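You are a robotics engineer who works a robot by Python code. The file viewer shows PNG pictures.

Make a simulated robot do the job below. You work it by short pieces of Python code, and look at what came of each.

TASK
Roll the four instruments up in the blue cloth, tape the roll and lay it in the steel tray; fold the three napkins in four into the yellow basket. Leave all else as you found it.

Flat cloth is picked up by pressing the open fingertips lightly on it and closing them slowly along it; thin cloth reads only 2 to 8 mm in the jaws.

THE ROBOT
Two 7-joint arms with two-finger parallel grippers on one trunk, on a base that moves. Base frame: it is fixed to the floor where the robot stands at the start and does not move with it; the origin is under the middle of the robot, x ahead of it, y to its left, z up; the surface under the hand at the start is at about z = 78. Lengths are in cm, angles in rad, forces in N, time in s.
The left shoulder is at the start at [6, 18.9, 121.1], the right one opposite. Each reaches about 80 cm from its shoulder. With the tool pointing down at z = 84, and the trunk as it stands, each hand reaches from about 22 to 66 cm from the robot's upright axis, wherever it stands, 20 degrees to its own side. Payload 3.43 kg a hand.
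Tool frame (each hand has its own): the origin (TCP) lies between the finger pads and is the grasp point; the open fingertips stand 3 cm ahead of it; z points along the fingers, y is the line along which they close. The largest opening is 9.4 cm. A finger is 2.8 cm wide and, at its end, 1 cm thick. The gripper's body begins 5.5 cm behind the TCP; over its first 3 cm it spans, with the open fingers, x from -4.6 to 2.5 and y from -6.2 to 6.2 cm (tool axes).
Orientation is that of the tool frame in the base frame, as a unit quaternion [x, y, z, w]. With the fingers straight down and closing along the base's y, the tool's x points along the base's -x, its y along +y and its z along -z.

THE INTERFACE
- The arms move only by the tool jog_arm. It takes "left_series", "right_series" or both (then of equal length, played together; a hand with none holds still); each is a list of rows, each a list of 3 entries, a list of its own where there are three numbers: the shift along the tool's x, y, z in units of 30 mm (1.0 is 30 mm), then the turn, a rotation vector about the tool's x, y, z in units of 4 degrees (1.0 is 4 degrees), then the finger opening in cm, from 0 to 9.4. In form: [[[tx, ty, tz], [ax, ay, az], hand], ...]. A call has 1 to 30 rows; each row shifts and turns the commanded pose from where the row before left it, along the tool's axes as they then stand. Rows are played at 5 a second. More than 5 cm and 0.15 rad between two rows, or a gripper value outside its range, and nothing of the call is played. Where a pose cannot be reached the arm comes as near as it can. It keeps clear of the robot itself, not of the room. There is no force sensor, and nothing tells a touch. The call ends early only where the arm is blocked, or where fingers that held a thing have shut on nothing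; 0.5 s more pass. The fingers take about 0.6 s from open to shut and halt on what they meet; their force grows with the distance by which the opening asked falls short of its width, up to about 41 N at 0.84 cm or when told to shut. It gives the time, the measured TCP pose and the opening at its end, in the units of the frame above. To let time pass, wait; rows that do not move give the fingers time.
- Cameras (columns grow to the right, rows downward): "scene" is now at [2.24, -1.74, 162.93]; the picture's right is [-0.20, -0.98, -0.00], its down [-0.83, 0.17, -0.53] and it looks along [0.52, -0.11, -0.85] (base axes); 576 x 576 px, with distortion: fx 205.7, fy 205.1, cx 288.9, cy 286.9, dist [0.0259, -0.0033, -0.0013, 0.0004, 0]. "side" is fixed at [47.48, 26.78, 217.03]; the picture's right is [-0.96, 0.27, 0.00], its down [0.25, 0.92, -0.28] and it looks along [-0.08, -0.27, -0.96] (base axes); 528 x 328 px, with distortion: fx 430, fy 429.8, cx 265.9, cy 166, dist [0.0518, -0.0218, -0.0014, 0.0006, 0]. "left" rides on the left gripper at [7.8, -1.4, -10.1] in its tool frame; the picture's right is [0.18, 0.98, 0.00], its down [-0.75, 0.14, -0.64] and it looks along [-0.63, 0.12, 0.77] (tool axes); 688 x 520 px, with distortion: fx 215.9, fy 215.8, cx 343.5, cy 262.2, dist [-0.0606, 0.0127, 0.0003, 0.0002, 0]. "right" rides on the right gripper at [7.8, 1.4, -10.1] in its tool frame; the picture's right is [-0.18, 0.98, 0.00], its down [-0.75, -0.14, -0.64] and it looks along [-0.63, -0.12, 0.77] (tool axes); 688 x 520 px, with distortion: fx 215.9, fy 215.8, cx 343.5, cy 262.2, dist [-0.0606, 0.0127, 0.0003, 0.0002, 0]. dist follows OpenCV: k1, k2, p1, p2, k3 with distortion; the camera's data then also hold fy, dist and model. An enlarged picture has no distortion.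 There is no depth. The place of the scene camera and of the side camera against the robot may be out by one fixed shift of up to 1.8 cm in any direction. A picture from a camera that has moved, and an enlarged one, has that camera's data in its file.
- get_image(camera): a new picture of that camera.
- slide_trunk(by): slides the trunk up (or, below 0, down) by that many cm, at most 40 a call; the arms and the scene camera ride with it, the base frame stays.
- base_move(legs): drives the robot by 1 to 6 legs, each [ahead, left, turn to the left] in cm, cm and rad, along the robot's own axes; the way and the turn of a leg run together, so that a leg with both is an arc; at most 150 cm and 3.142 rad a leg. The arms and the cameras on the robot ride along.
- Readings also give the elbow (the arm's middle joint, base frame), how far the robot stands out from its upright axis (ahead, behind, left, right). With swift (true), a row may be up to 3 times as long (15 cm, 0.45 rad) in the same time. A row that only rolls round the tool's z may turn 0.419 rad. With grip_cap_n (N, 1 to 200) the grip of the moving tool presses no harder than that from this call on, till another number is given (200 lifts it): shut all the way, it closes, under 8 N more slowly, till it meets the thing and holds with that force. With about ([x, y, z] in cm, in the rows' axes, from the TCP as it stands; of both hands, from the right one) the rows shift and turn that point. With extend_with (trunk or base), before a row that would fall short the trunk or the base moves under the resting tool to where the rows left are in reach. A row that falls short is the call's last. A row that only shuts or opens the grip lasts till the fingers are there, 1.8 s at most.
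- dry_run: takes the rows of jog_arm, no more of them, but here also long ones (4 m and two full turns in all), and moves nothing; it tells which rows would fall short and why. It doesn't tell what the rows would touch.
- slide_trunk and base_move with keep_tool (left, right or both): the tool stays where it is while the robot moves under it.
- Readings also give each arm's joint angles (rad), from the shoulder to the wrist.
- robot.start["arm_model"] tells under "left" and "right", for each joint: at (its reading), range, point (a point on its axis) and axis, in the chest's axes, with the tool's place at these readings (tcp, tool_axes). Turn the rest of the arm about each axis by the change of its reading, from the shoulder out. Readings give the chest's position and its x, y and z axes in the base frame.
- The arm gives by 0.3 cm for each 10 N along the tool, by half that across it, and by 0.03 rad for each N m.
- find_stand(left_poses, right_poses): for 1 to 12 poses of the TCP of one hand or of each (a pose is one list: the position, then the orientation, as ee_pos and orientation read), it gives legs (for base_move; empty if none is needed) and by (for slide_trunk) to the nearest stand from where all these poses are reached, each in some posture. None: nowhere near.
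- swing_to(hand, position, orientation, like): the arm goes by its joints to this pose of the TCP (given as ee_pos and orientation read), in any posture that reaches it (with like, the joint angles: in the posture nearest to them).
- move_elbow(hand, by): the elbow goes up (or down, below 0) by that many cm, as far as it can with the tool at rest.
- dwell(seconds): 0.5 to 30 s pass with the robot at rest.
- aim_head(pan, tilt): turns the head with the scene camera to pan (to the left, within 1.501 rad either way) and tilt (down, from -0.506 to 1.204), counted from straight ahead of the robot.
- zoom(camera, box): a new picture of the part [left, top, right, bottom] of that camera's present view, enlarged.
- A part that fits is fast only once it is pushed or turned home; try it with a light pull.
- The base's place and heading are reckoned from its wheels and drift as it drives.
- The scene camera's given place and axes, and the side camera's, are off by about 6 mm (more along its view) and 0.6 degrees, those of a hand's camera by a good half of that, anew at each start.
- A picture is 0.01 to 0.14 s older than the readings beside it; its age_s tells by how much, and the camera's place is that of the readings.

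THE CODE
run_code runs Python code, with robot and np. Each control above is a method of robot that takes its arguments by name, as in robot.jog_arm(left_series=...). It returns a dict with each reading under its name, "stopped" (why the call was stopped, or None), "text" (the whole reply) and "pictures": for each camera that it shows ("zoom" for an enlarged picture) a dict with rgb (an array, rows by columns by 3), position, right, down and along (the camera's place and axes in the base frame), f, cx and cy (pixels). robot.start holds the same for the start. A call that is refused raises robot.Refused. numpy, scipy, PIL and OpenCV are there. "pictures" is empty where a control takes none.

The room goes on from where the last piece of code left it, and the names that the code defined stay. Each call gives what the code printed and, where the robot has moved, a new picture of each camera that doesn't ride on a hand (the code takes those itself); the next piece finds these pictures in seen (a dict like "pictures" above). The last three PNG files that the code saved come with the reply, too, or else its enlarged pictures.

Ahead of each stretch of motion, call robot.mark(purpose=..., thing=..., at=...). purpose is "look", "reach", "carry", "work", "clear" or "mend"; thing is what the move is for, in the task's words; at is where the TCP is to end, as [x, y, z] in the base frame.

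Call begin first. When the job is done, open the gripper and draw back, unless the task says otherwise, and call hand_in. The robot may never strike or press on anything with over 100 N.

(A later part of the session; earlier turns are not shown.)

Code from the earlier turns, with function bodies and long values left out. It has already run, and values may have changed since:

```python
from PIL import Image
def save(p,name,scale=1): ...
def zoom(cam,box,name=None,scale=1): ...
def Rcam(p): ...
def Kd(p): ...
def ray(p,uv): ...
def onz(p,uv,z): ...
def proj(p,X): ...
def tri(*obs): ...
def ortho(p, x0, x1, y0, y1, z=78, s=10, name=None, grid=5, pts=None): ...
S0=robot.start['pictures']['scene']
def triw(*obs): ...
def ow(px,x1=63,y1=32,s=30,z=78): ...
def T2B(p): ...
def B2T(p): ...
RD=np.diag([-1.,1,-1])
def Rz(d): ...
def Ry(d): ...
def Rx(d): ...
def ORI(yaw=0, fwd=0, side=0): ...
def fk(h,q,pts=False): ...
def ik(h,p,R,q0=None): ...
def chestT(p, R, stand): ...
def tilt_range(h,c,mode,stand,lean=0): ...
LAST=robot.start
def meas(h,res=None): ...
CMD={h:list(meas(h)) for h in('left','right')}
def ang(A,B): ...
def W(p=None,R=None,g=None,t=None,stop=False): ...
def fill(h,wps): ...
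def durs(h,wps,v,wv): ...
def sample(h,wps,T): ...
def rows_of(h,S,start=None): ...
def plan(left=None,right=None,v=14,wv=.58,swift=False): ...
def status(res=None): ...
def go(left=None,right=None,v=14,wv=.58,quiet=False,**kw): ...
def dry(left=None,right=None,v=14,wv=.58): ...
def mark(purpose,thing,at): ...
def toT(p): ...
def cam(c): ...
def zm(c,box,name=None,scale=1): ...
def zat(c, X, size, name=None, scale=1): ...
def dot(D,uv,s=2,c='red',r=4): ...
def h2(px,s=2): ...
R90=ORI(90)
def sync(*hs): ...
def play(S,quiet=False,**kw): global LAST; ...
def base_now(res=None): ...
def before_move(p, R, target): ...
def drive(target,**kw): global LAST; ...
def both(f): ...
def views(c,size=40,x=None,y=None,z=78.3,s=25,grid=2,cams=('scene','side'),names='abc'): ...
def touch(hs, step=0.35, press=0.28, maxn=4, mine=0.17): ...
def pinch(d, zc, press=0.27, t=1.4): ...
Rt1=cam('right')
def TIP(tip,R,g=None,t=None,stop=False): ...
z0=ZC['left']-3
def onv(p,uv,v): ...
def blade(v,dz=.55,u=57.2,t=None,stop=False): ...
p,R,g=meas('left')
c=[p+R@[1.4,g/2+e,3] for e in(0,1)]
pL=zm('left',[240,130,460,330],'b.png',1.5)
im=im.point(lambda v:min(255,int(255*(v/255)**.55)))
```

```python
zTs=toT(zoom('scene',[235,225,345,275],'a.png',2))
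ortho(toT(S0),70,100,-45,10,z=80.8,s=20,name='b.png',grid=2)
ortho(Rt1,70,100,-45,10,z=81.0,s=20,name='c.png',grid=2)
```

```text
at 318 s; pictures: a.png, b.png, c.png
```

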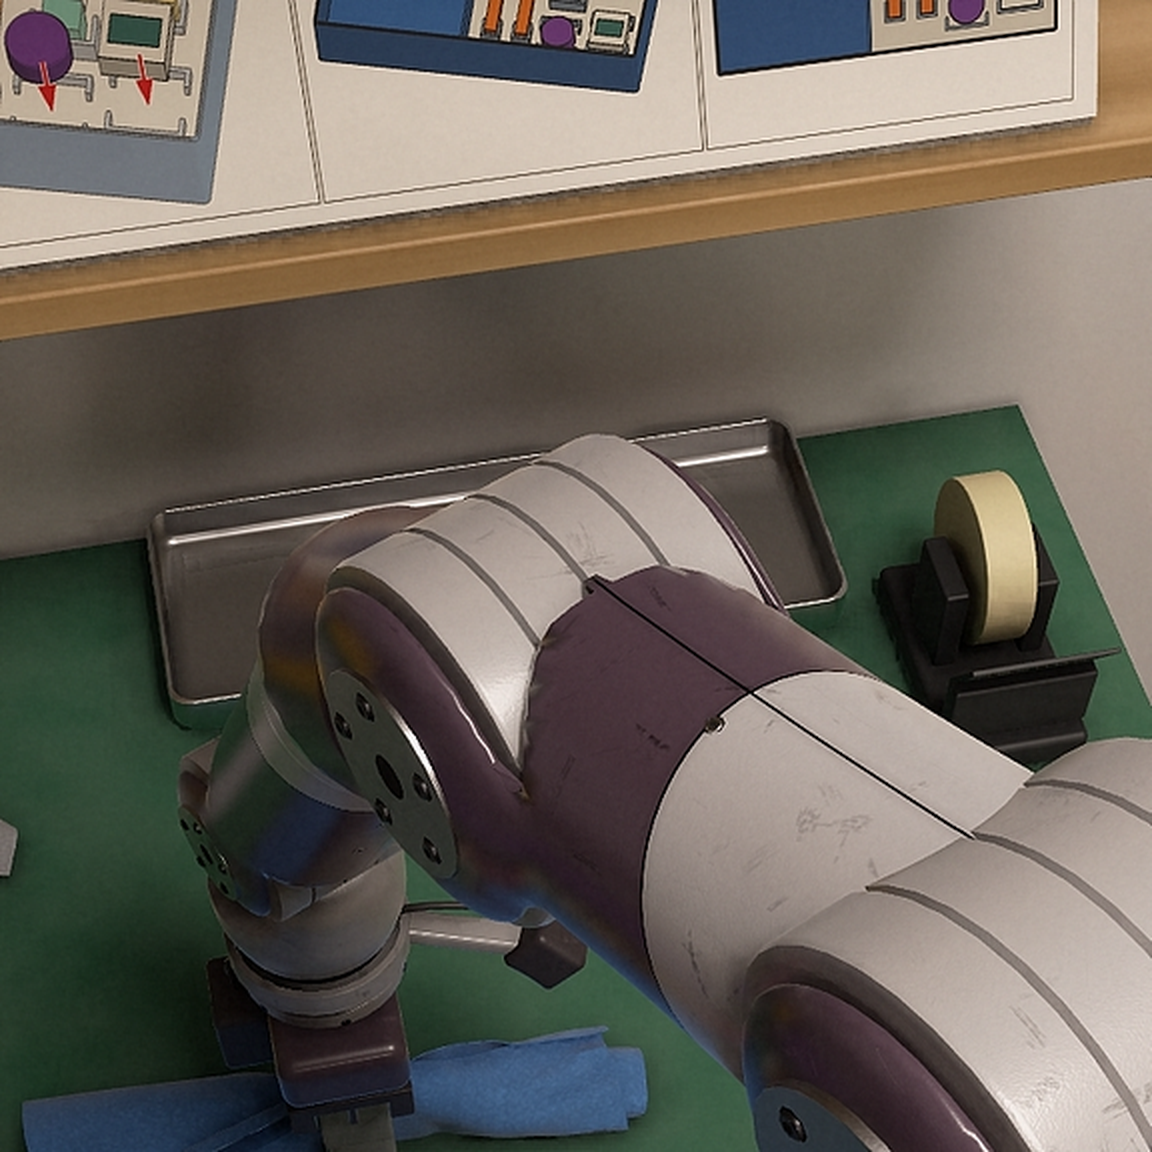

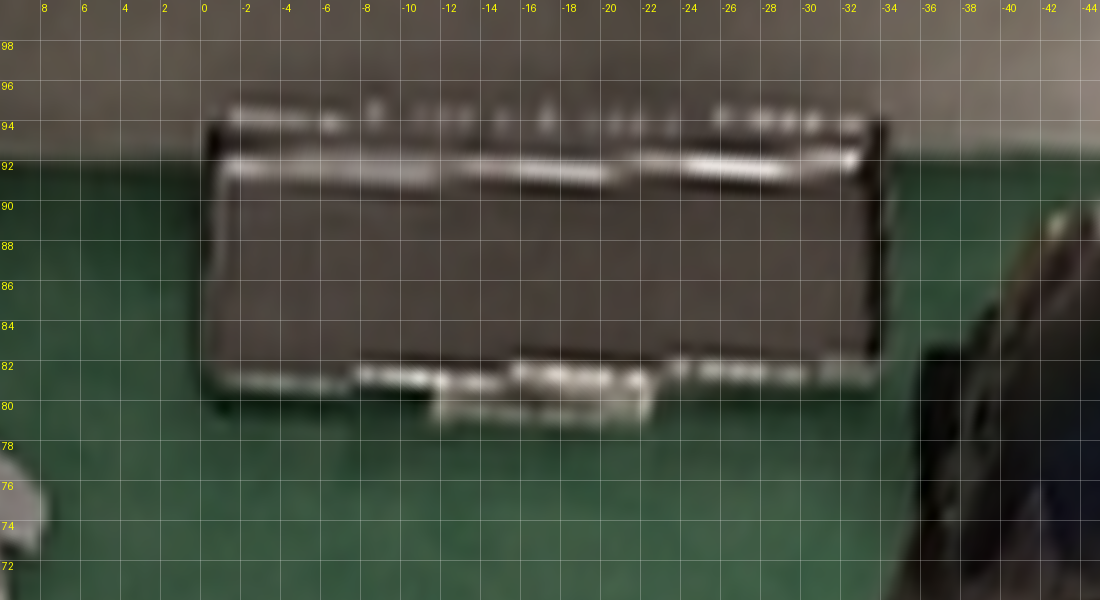

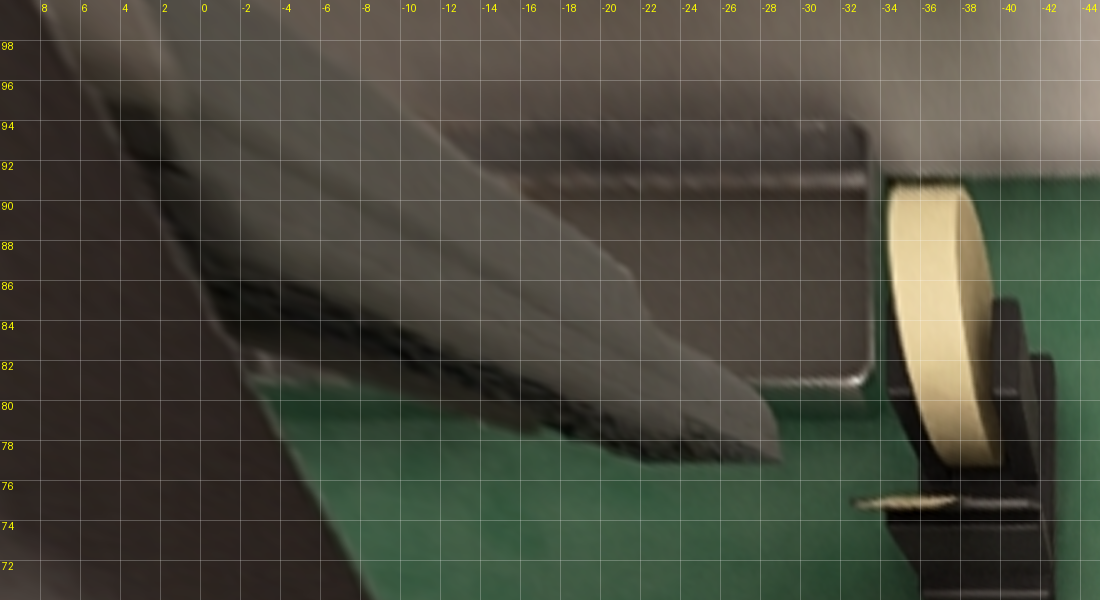

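```python
import inspect
status()
```

```text
l p [57.25 13.27 83.39] err [-0.05  0.03 -0.05] aerr 0.004 g 4.06 q [ 0.39  1.47  0.25  1.04 -2.1  -1.26  1.94] elb [ 45.  26. 117.]
r p [58.1  -5.14 81.96] err [ 0.15  0.01 -0.03] aerr 0.008 g 2.41 q [-0.41  1.05  0.58  1.01 -0.01  0.5  -1.15] elb [ 43. -12. 125.]
t 308.3 stopped None base [9.28, -6.06, -0.132] chest [9.66, -5.71, 121.12]
at 318 s; pictures: none, as the robot has not moved
```

```python
p=cam('scene');Image.fromarray(p['rgb']).resize((1152,1152),Image.LANCZOS).save('a.png')
zat('scene',[56,0,80],45,'b.png',1)
p=cam('left');Image.fromarray(p['rgb']).resize((1376,1040),Image.LANCZOS).save('c.png')
```

```text
at 324 s; pictures: a.png, b.png, c.png
```

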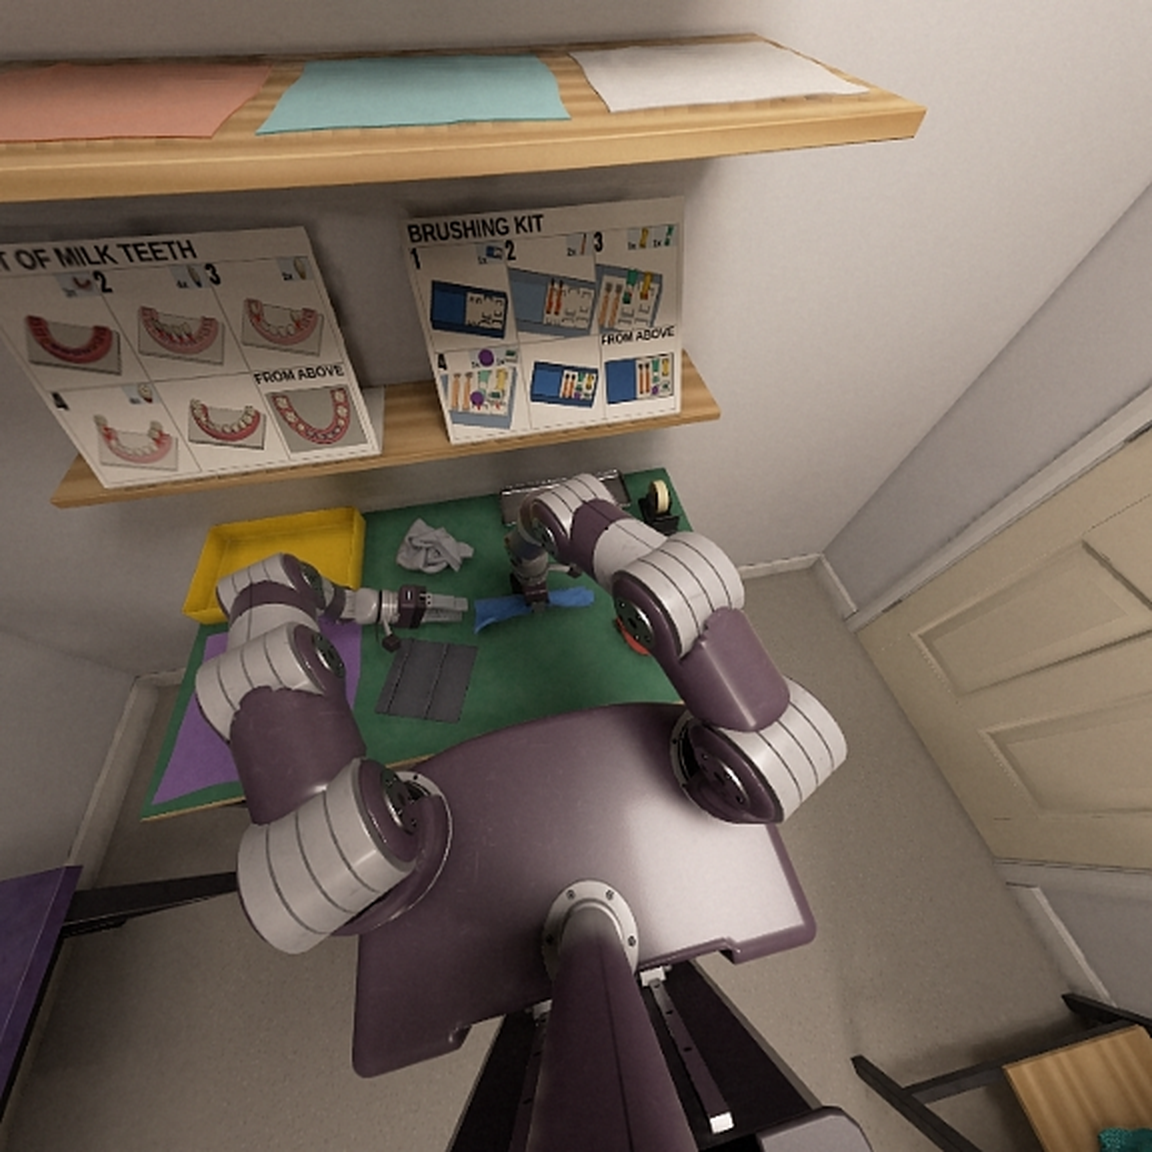

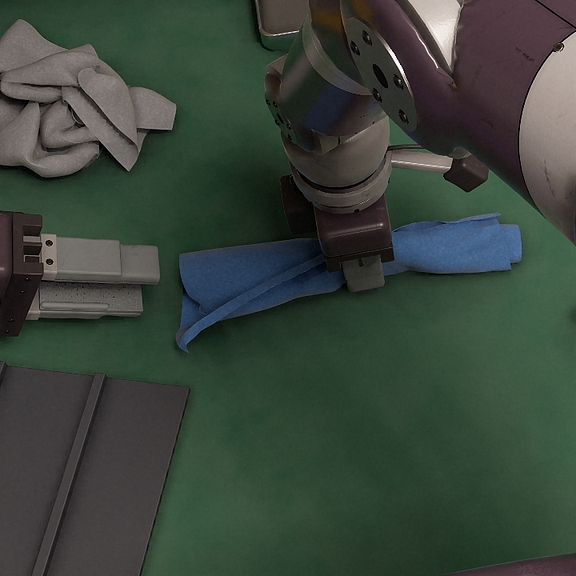

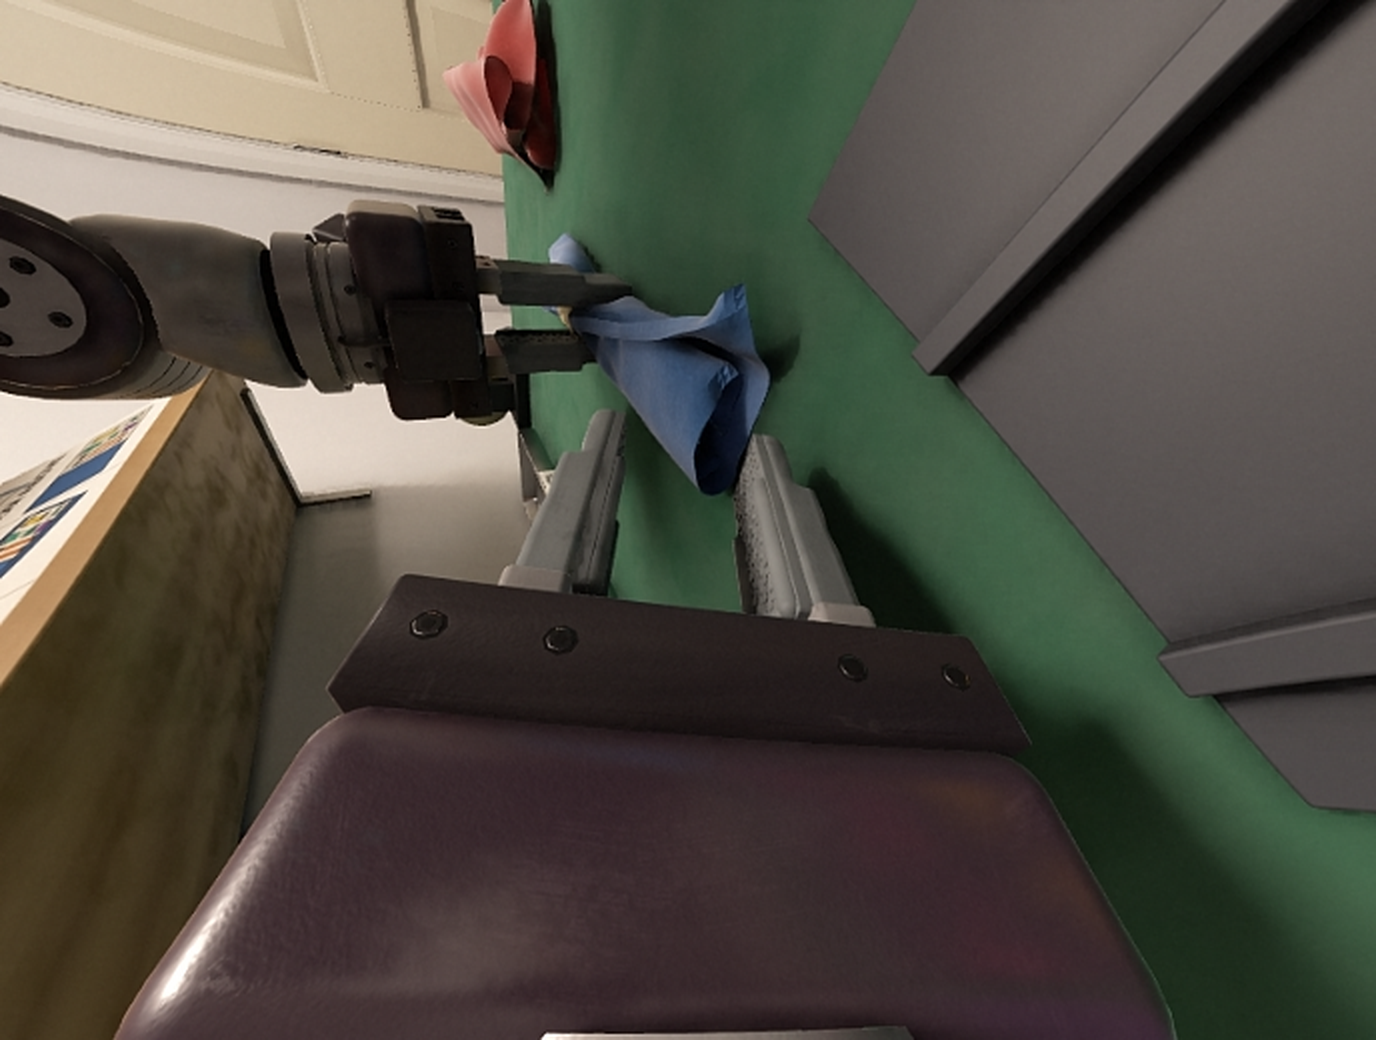

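```python
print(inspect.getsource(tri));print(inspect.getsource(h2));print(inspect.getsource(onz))
ps=zat('scene',[56,0,80],45);pl=cam('left')
print(tri([(ps,(184,351)),(pl,h2((742,285),2))]) if True else '')
```

```text
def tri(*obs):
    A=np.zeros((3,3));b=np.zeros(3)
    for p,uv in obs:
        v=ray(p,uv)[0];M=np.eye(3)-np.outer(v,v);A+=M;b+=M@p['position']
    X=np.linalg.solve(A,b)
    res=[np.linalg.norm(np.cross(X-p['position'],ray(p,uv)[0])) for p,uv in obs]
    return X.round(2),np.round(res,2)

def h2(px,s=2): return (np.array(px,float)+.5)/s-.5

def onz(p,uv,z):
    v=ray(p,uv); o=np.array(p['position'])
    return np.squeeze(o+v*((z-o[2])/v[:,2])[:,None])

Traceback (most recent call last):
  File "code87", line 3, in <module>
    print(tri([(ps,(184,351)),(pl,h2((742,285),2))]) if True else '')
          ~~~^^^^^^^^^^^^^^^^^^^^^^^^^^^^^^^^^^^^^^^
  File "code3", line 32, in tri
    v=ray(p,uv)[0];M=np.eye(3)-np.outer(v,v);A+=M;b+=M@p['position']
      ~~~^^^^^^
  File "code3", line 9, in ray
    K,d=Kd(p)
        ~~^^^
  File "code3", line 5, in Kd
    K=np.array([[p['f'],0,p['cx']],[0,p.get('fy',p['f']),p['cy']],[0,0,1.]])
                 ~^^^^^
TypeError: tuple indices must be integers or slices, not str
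at 325 s; pictures: 381_zoom.png
```

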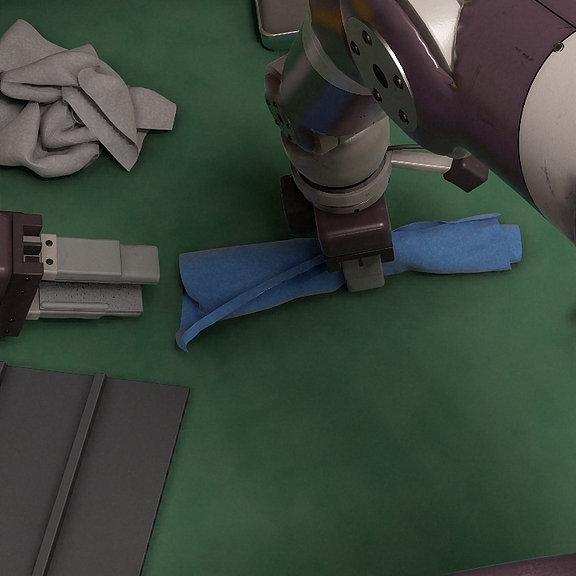

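```python
print(tri((ps,(186,351)),(pl,h2((742,285),2))))
print('roll mouth far',tri((ps,(179,255)),(pl,h2((705,492),2))))
wl=[blade(11.8,1.3,52.5),blade(10.8,1.1,49.3),blade(7.0,1.0,49.0),blade(7,1.2,52),blade(7,2.2,53.5),blade(7,3.3,55),blade(7,3.2,57.6,stop=True),blade(12,5,58.5),blade(19,8,58)]
dry(left=wl)
def RS(yaw,th): return Rz(yaw)@RD@Rx(-th)
for y,t in[(90,0),(0,20),(-90,45)]: print(y,t,RS(y,t).round(2).T)
print([ (j['range']) for j in robot.start['arm_model']['right']['joints']] if 'joints' in robot.start['arm_model']['right'] else robot.start['arm_model']['right'])
```

```text
(array([52.12,  8.31, 79.87]), array([0.08, 0.08]))
roll mouth far (array([60.94,  8.36, 79.18]), array([0.04, 0.04]))
19 rows; every row is in reach
90 0 [[-0. -1.  0.]
 [-1.  0.  0.]
 [ 0.  0. -1.]]
0 20 [[-1.    0.    0.  ]
 [ 0.    0.94  0.34]
 [ 0.    0.34 -0.94]]
-90 45 [[-0.    1.    0.  ]
 [ 0.71  0.    0.71]
 [ 0.71  0.   -0.71]]
{'at': [0.24417, -0.06196, 0.65083, 2.03174, -0.00244, 0.51662, -0.24609], 'range': [[-2.25147, 2.25147], [-0.31416, 2.70526], [-0.45379, 1.65806], [0.03491, 2.56563], [-2.86234, 2.86234], [-2.00713, 0.95993], [-3.00197, 3.00197]], 'point': [[5.83, -18.82, -9.94], [5.81, -18.82, 0.06], [4.83, -18.57, 15.9], [16.17, -21.39, 27.2], [23.28, -23.16, 21.43], [32.18, -25.39, 5.49], [32.22, -25.41, -1.51]], 'axis': [[0.0016, -0.0005, -1.0], [0.2417, 0.9703, -0.0002], [0.2417, 0.9703, -0.0002], [0.2417, 0.9703, -0.0002], [0.4843, -0.1208, -0.8665], [0.2397, 0.9709, -0.0014], [0.0054, -0.0028, -1.0]], 'slides': [False, False, False, False, False, False, False], 'tcp': [32.3, -25.44, -15.01], 'tool_axes': [[-1.0, -0.0042, -0.0054], [-0.0042, 1.0, -0.0028], [0.0054, -0.0028, -1.0]]}
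at 325 s; pictures: scene, side
```

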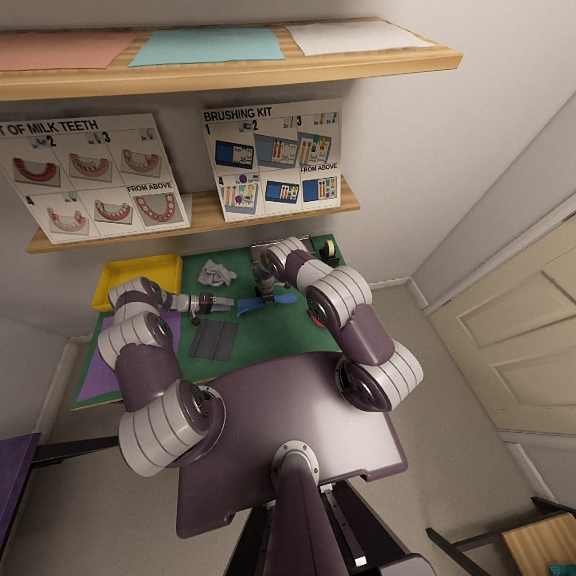

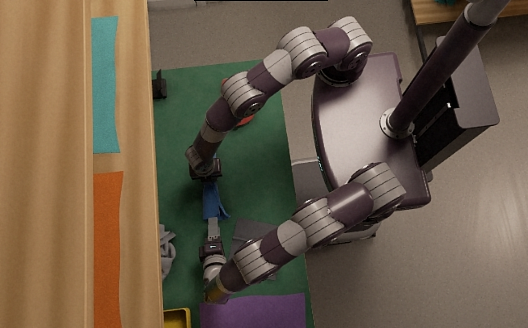

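```python
tb=(23.0,-4.7,0.0)
Rt=RS(-90,42)
pt,Rt0=before_move([85.5,-17,90],Rt,tb);print(pt.round(1))
wr=[W([58.0,-5.2,85],R90,t=1.0),W([58,-7,89],RS(80,8)),W([59,-11,91],RS(40,22)),W([61,-15,92],RS(0,25)),W([65,-17,92],RS(-45,32)),W(pt,Rt0)]
r_=dry(right=wr)
# joints along the way
q=np.array(LAST['right_joint angles']);u,v,h=base_now()
for w in wr:
    p_,R_=chestT(w['p'],w['R'],(u+.3,v+.35,np.degrees(h),121.1));q,e=ik('right',p_,R_,q);print(q.round(2),round(e,2))
```

```text
[ 72.6 -16.7  90. ]
35 rows; every row is in reach
[-0.4   0.96  0.59  1.07  0.    0.52 -1.17] 0.0
[-0.33  0.92  0.53  1.08  0.1   0.74 -1.14] 0.0
[-0.13  0.94  0.49  1.07  0.41  0.91 -0.87] 0.0
[ 0.02  0.8   0.58  1.21  0.72  0.69 -0.61] 0.0
[ 0.04  0.63  0.87  1.16  1.38  0.41 -0.53] 0.0
[-0.14  0.68  1.38  0.35  1.65 -0.1   0.03] 0.0
at 325 s; pictures: scene, side
```

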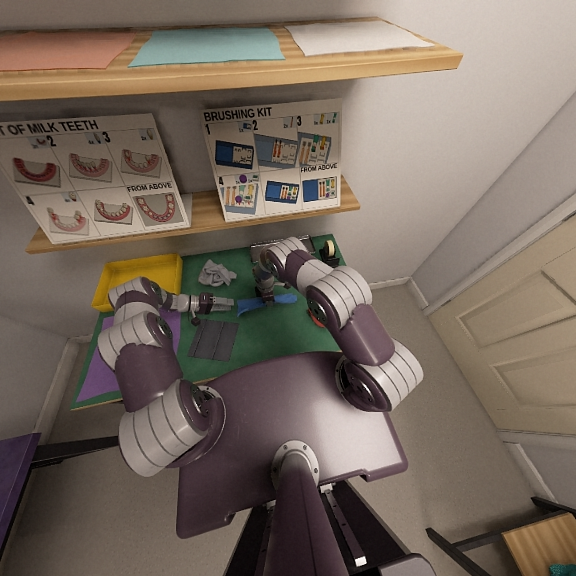

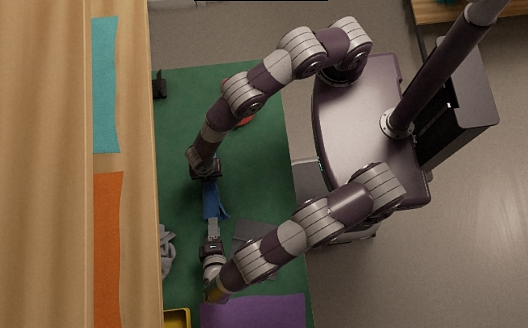

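```python
wr=[W([58.0,-5.2,85],R90,t=.8),W([57.5,-8,89],RS(78,8)),W([57,-13,91],RS(35,16)),W([57,-18,91.5],RS(-10,18)),W([57.5,-22,91],RS(-55,20)),W([58,-23.6,90],RS(-90,22))]
wl2=[blade(17,7,57,t=.8),W([54,21,89],ORI(-5,15,-47)),W([50,20,91],ORI(-25,30,-15)),W([47,17,93],ORI(-50,15,5)),W([45,15,96],ORI(-45,3,3)),W([43,14,98],ORI(-25,0,0))]
r_=dry(right=wr)
sv={h:list(CMD[h]) for h in CMD}
r_=dry(left=wl[:-1]+wl2)
q=np.array(LAST['right_joint angles'])
for w in wr:
    p_,R_=chestT(w['p'],w['R'],(u+.3,v+.35,np.degrees(h),121.1));q,e=ik('right',p_,R_,q);print(q.round(2),round(e,2))
tb=(22,2,0.)
ext=[W(*before_move([77,-17,87.5],RS(-90,38),tb)),W(*before_move([85.5,-17,86],RS(-90,47),tb)),W(*before_move([85.5,-17,82.5],RS(-90,47),tb))]
r_=dry(right=wr+ext)
for w in ext:
    p_,R_=chestT(w['p'],w['R'],(u+.3,v+.35,np.degrees(h),121.1));q,e=ik('right',p_,R_,q);print(q.round(2),round(e,2))
```

```text
34 rows; every row is in reach
44 rows; every row is in reach
[-0.4   0.96  0.59  1.07  0.    0.52 -1.17] 0.0
[-0.31  0.89  0.55  1.11  0.11  0.71 -1.13] 0.0
[-0.12  0.79  0.59  1.23  0.38  0.71 -0.8 ] 0.0
[ 0.03  0.63  0.7   1.4   0.73  0.48 -0.52] 0.0
[ 0.09  0.45  0.98  1.37  1.23  0.23 -0.31] 0.0
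[0.02 0.31 1.26 1.19 1.56 0.01 0.  ] 0.0
43 rows; every row is in reach
[ 0.03  0.45  1.62  0.52  2.82  0.1  -1.27] 0.37
[ 0.02  0.9   1.43  0.07  2.82  0.08 -1.26] 0.23
[ 0.02  1.07  1.3   0.07  2.82  0.12 -1.27] 0.43
at 325 s; pictures: scene, side
```

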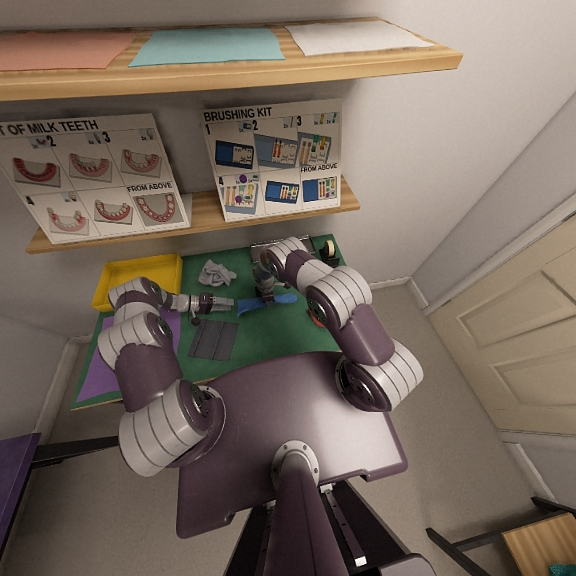

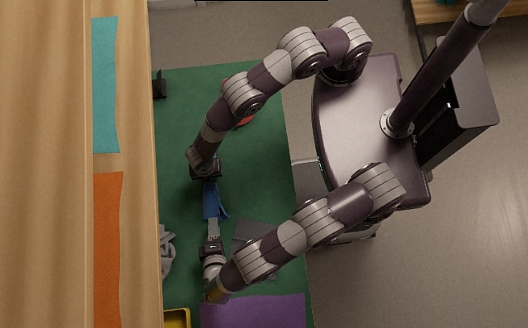

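```python
mark('work','flap of the blue cloth roll',[57.6,9,85])
w1=wl[:-2]+[blade(13,4.6,58.2)]
go(left=w1,right=[W(None,None,2.05,t=1.2)],grip_cap_n=14)
g=meas('right')[2];print('grip',g)
p=cam('left');Image.fromarray(p['rgb']).resize((1376,1040),Image.LANCZOS).save('a.png')
if 2.0<g<2.45:
    mark('carry','taped roll',[58,-5.5,86])
    go(right=[W([58.0,-5.3,86],RS(90,6),t=1.2)],left=[blade(17,6.5,57,t=1.2)])
    p=cam('left');Image.fromarray(p['rgb']).resize((1376,1040),Image.LANCZOS).save('b.png')
    p=cam('right');Image.fromarray(p['rgb']).resize((1376,1040),Image.LANCZOS).save('c.png')
```

```text
STOPPED rows 0 17 stopped in row 3 (right hand): the arm was blocked; the commanded pose is now the measured one []
l p [53.7  13.23 83.14] err [-4.5  -1.01 -3.3 ] aerr 0.006 g 4.06 q [ 0.42  1.39  0.33  1.17 -2.09 -1.2   1.82] elb [ 44.  27. 118.]
r p [58.64 -5.   82.36] err [0.69 0.15 0.37] aerr 0.011 g 2.31 q [-0.4   1.04  0.58  1.    0.    0.5  -1.17] elb [ 43. -12. 125.]
t 326.1 stopped stopped in row 3 (right hand): the arm was blocked; the commanded pose is now the measured one base [9.27, -6.06, -0.132] chest [9.67, -5.69, 121.13]
Traceback (most recent call last):
  File "code91", line 3, in <module>
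    go(left=w1,right=[W(None,None,2.05,t=1.2)],grip_cap_n=14)
    ~~^^^^^^^^^^^^^^^^^^^^^^^^^^^^^^^^^^^^^^^^^^^^^^^^^^^^^^^
  File "code11", line 82, in go
    return play(plan(left,right,v,wv,kw.get('swift',False)),quiet,**kw)
  File "code24", line 12, in play
    raise RuntimeError('stopped')
RuntimeError: stopped
at 326 s; pictures: scene, side
```

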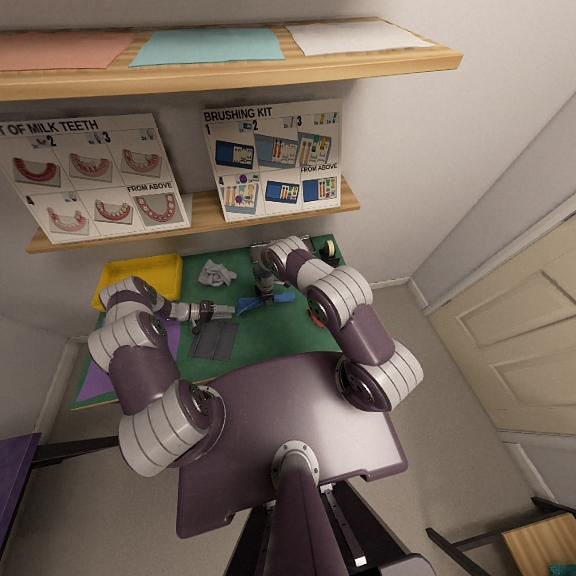

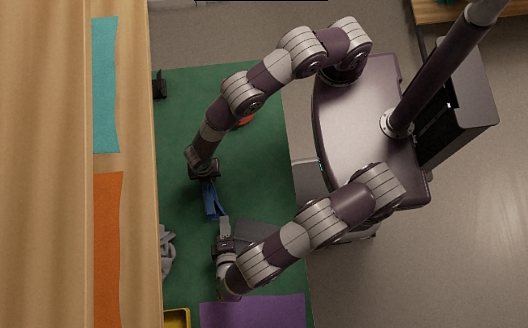

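```python
print(LAST['text'][:1500])
zat('scene',[57,-3,80],42,'a.png',1.6)
p=cam('left');Image.fromarray(p['rgb']).resize((1376,1040),Image.LANCZOS).save('b.png')
p=cam('right');Image.fromarray(p['rgb']).resize((1376,1040),Image.LANCZOS).save('c.png')
```

```text
t: 326.1
left_ee_pos: [55.01, 5.72, 83.14]
left_orientation: [0.058, 0.854, -0.515, -0.033]
left_grip_width: 4.06
left_joint angles: [0.419, 1.391, 0.33, 1.166, -2.089, -1.201, 1.815]
left_elbow: [47.39, 20.81, 118.2]
right_ee_pos: [57.4, -13.01, 82.36]
right_orientation: [-0.657, 0.754, -0.002, 0.005]
right_grip_width: 2.31
right_joint angles: [-0.401, 1.045, 0.576, 1.005, 0.002, 0.499, -1.166]
right_elbow: [41.11, -17.52, 124.9]
left joints allow a turn about the tool's z of: [5.061, -1.222]
right joints allow a turn about the tool's z of: [4.014, -1.745]
trunk travel left (down, up): [-78.4, 20.6]
robot x, y, heading: [9.27, -6.06, -0.132]
stands out: [53.0, 25.0, 41.0, 27.0]
chest position: [9.67, -5.69, 121.13]
chest axes: [[0.991, -0.1336, -0.0025], [0.1335, 0.991, -0.0012], [0.0026, 0.0008, 1.0]]
head pan, tilt: [-0.204, 1.012]
stopped in row 3 (right hand): the arm was blocked; the commanded pose is now the measured one
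at 332 s; pictures: a.png, b.png, c.png
```

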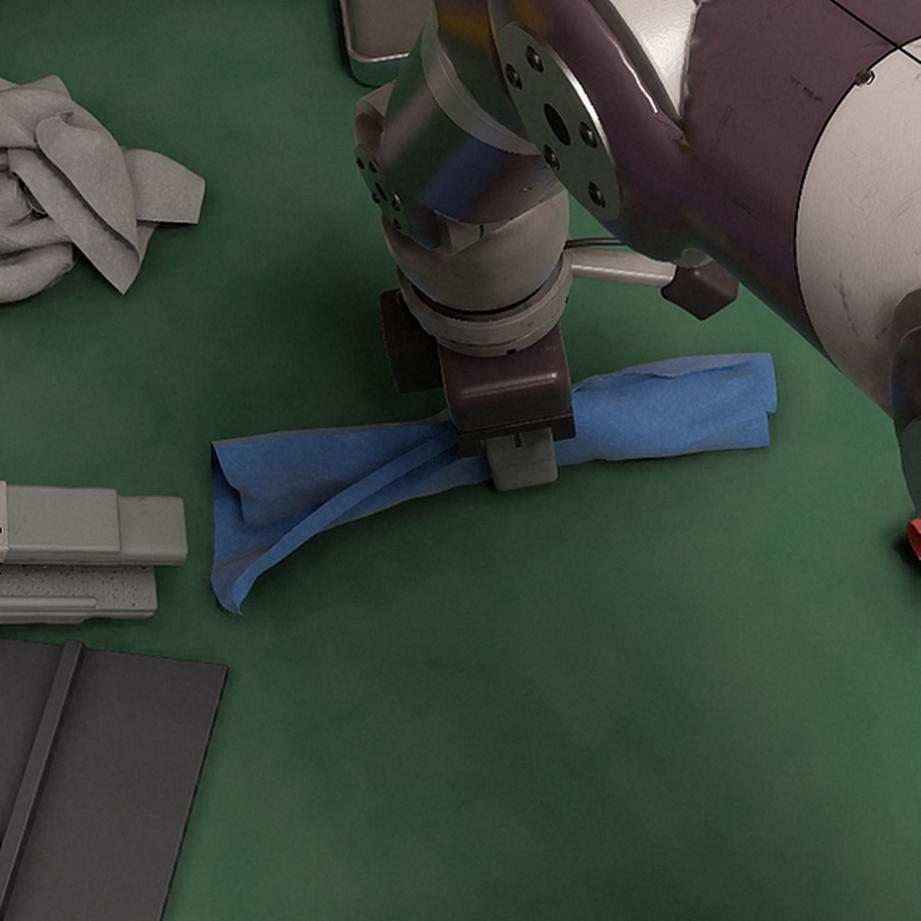

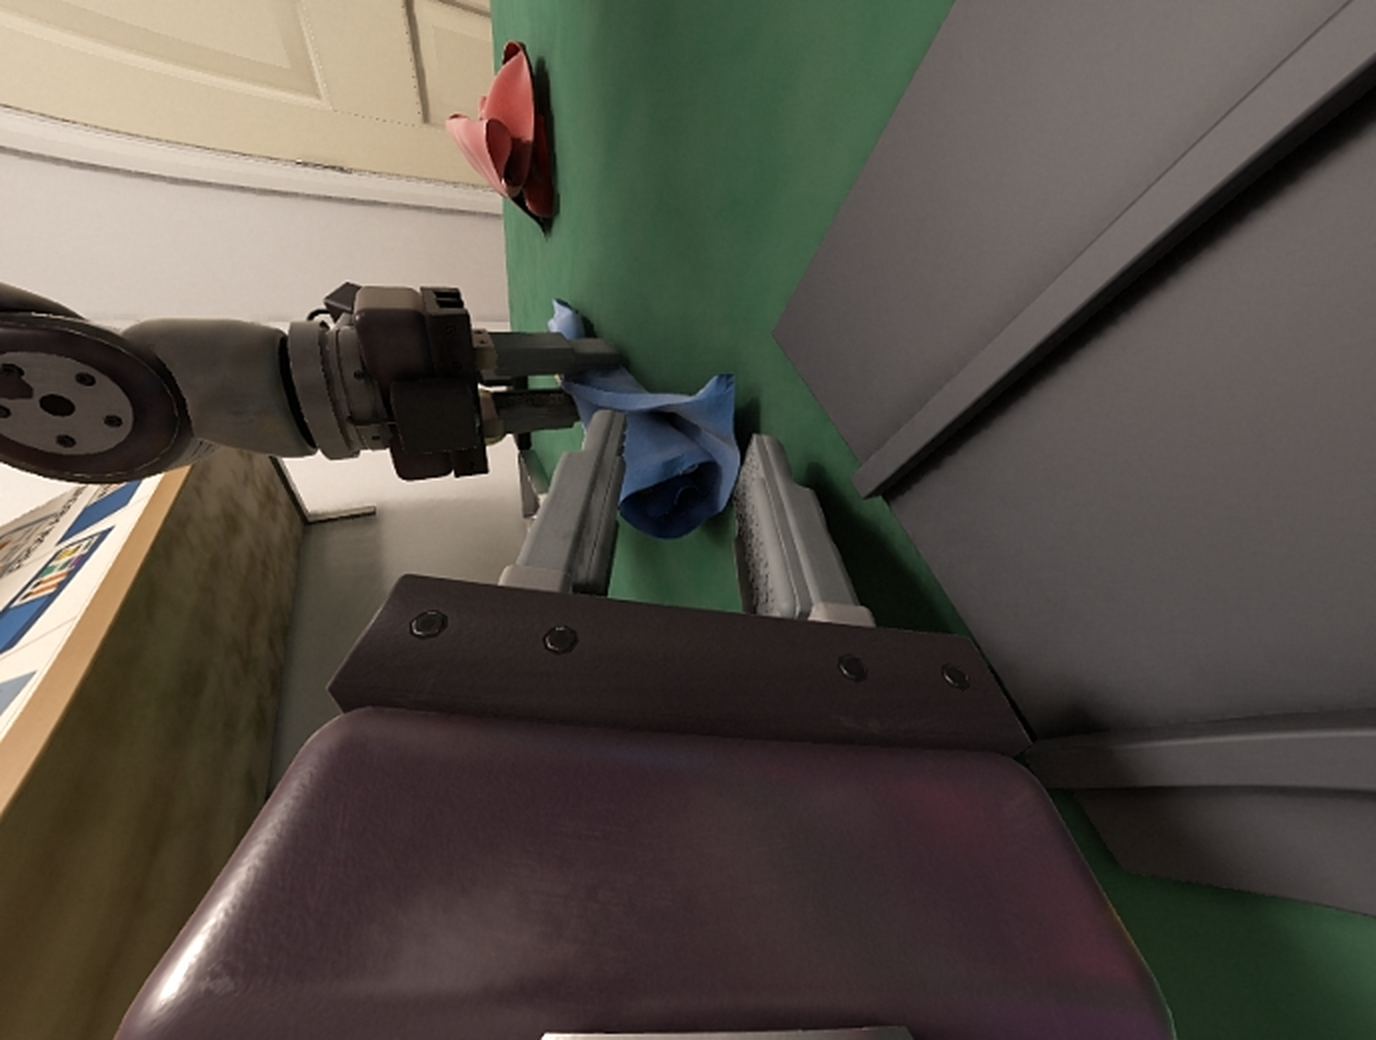

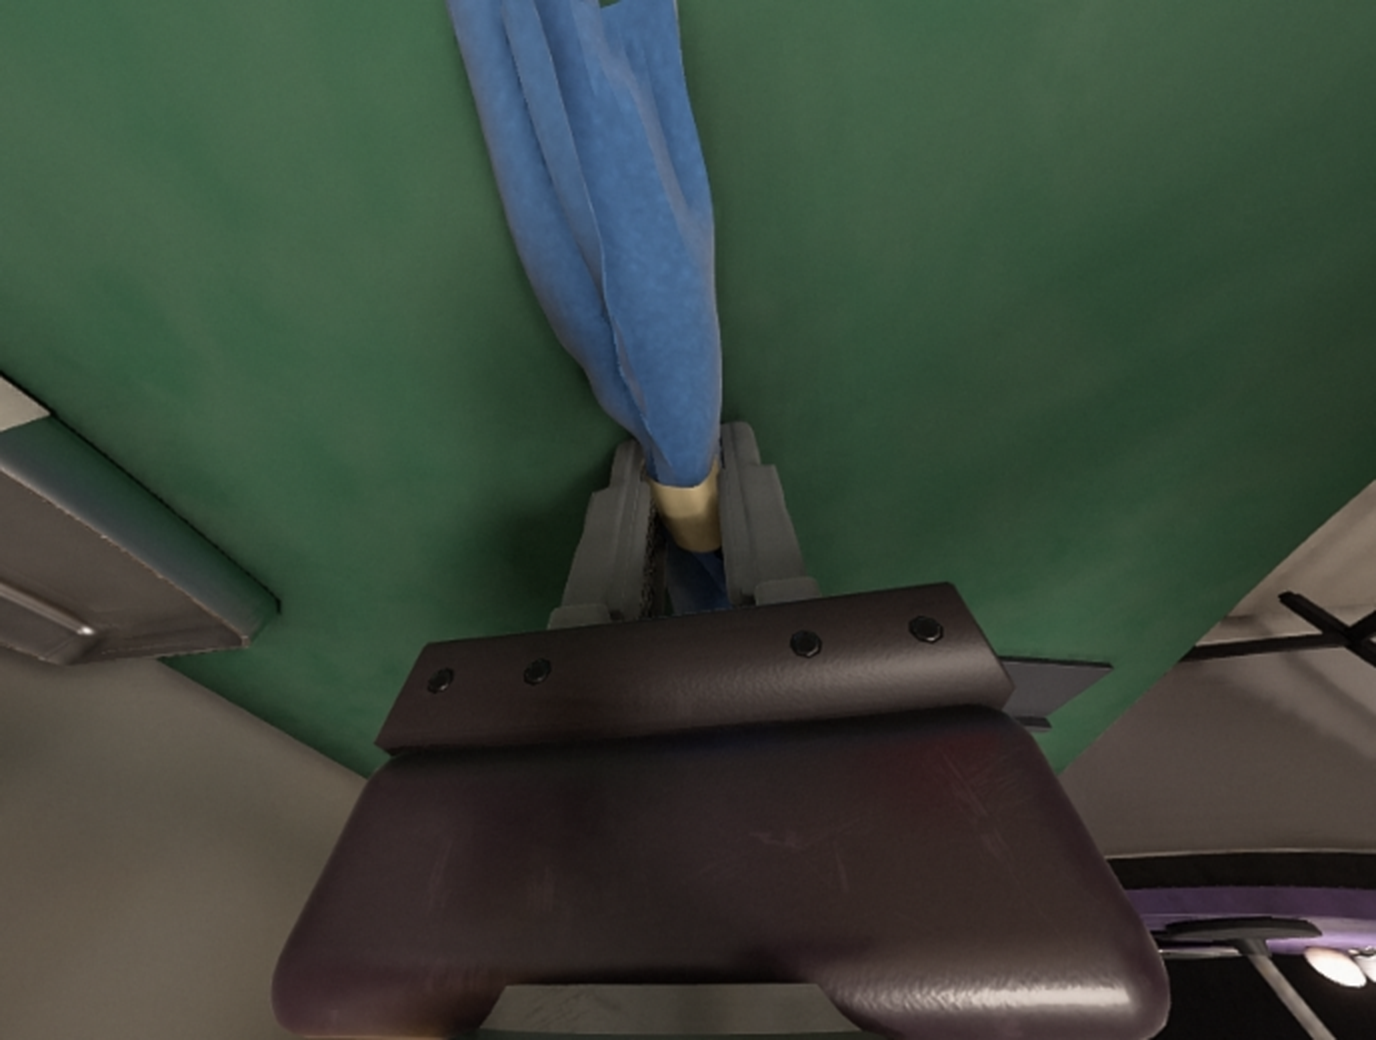

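```python
zm('left',[285,165,395,285],'a.png',1.4)
zm('right',[280,170,420,320],'b.png',1.4)
zat('side',[57,-5,80],42,'c.png',1.6)
status();print(CMD['right'][2],CMD['left'][2])
```

```text
l p [53.7  13.23 83.14] err [0. 0. 0.] aerr 0.000 g 4.06 q [ 0.42  1.39  0.33  1.17 -2.09 -1.2   1.82] elb [ 44.  27. 118.]
r p [58.64 -5.   82.36] err [0. 0. 0.] aerr 0.000 g 2.31 q [-0.4   1.04  0.58  1.    0.    0.5  -1.17] elb [ 43. -12. 125.]
t 326.1 stopped stopped in row 3 (right hand): the arm was blocked; the commanded pose is now the measured one base [9.27, -6.06, -0.132] chest [9.67, -5.69, 121.13]
2.31 4.06
at 338 s; pictures: a.png, b.png, c.png
```

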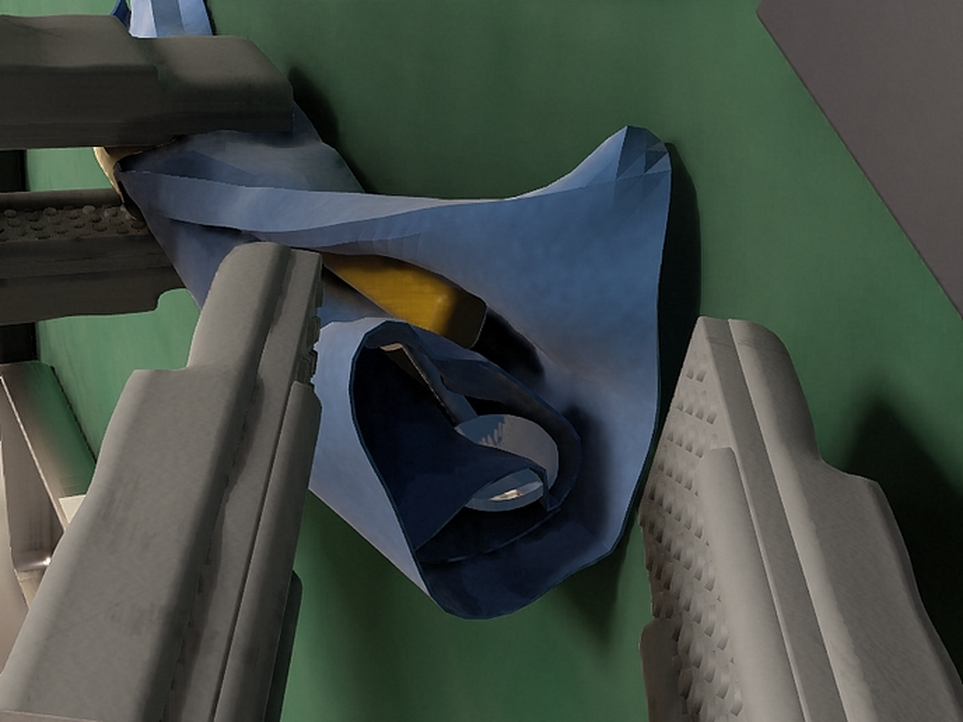

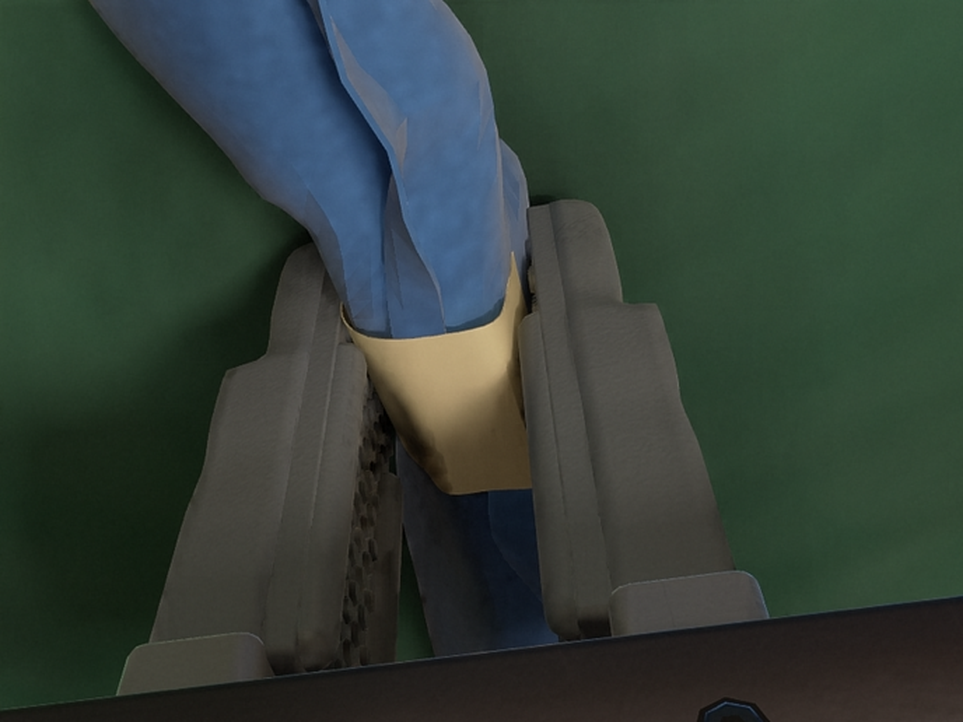

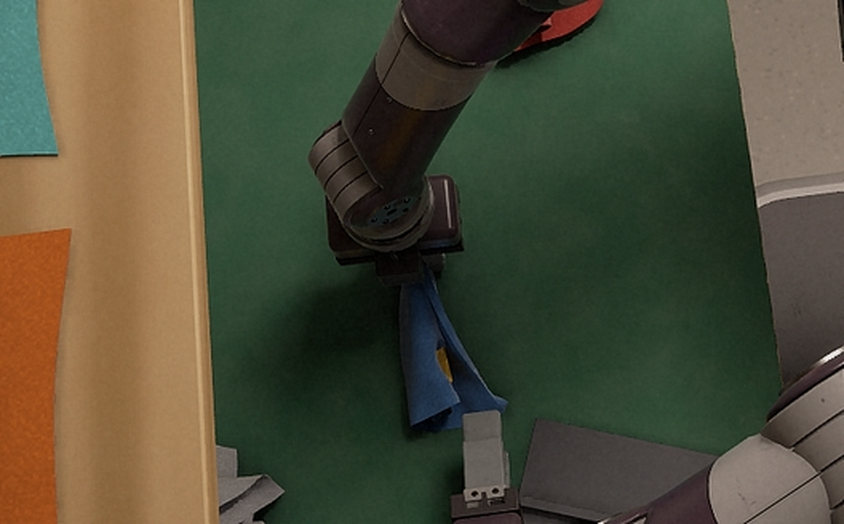

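```python
r=robot.get_image(camera='left');print({k:r[k] for k in r if 'ee_pos' in k or 'grip' in k or k=='t'})
zm('left',[285,165,395,285],'a.png',1.2)
zat('scene',[57,-3,80],42,'b.png',1.4)
zat('scene',[75,-39,83],22,'c.png',1.2)
r=robot.get_image(camera='left');print({k:r[k] for k in r if 'ee_pos' in k or 'grip' in k or k=='t'})
```

```text
{}
{}
at 338 s; pictures: a.png, b.png, c.png
```

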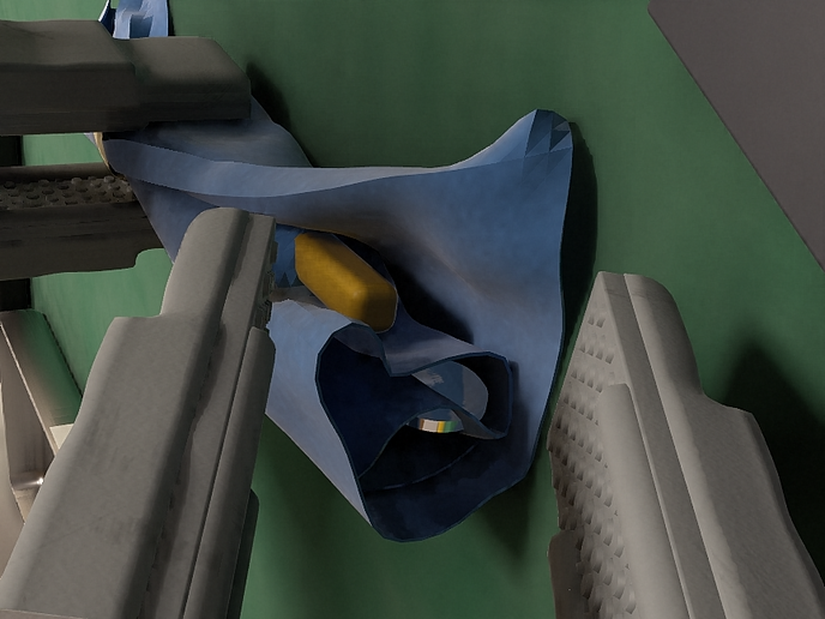

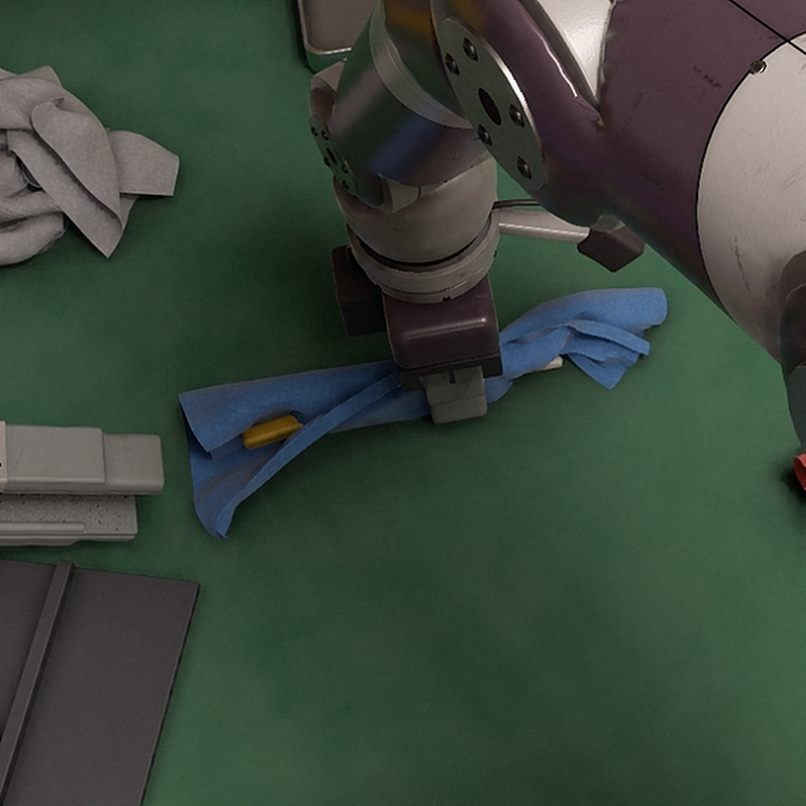

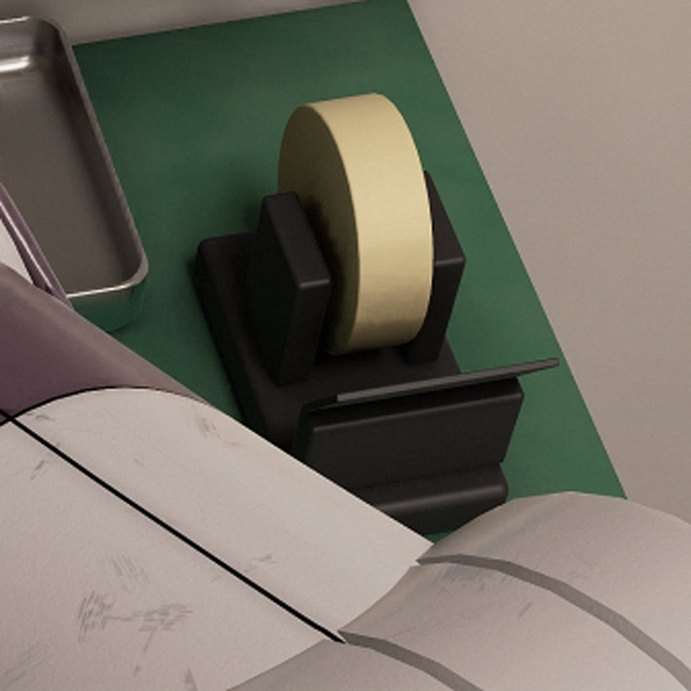

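```python
p=cam('right');Image.fromarray(p['rgb']).resize((1376,1040),Image.LANCZOS).save('a.png')
zat('scene',[58,-12,80],20,'b.png',1.8)
zat('scene',[57,3,80],18,'c.png',1.8)
```

```text
at 338 s; pictures: a.png, b.png, c.png
```

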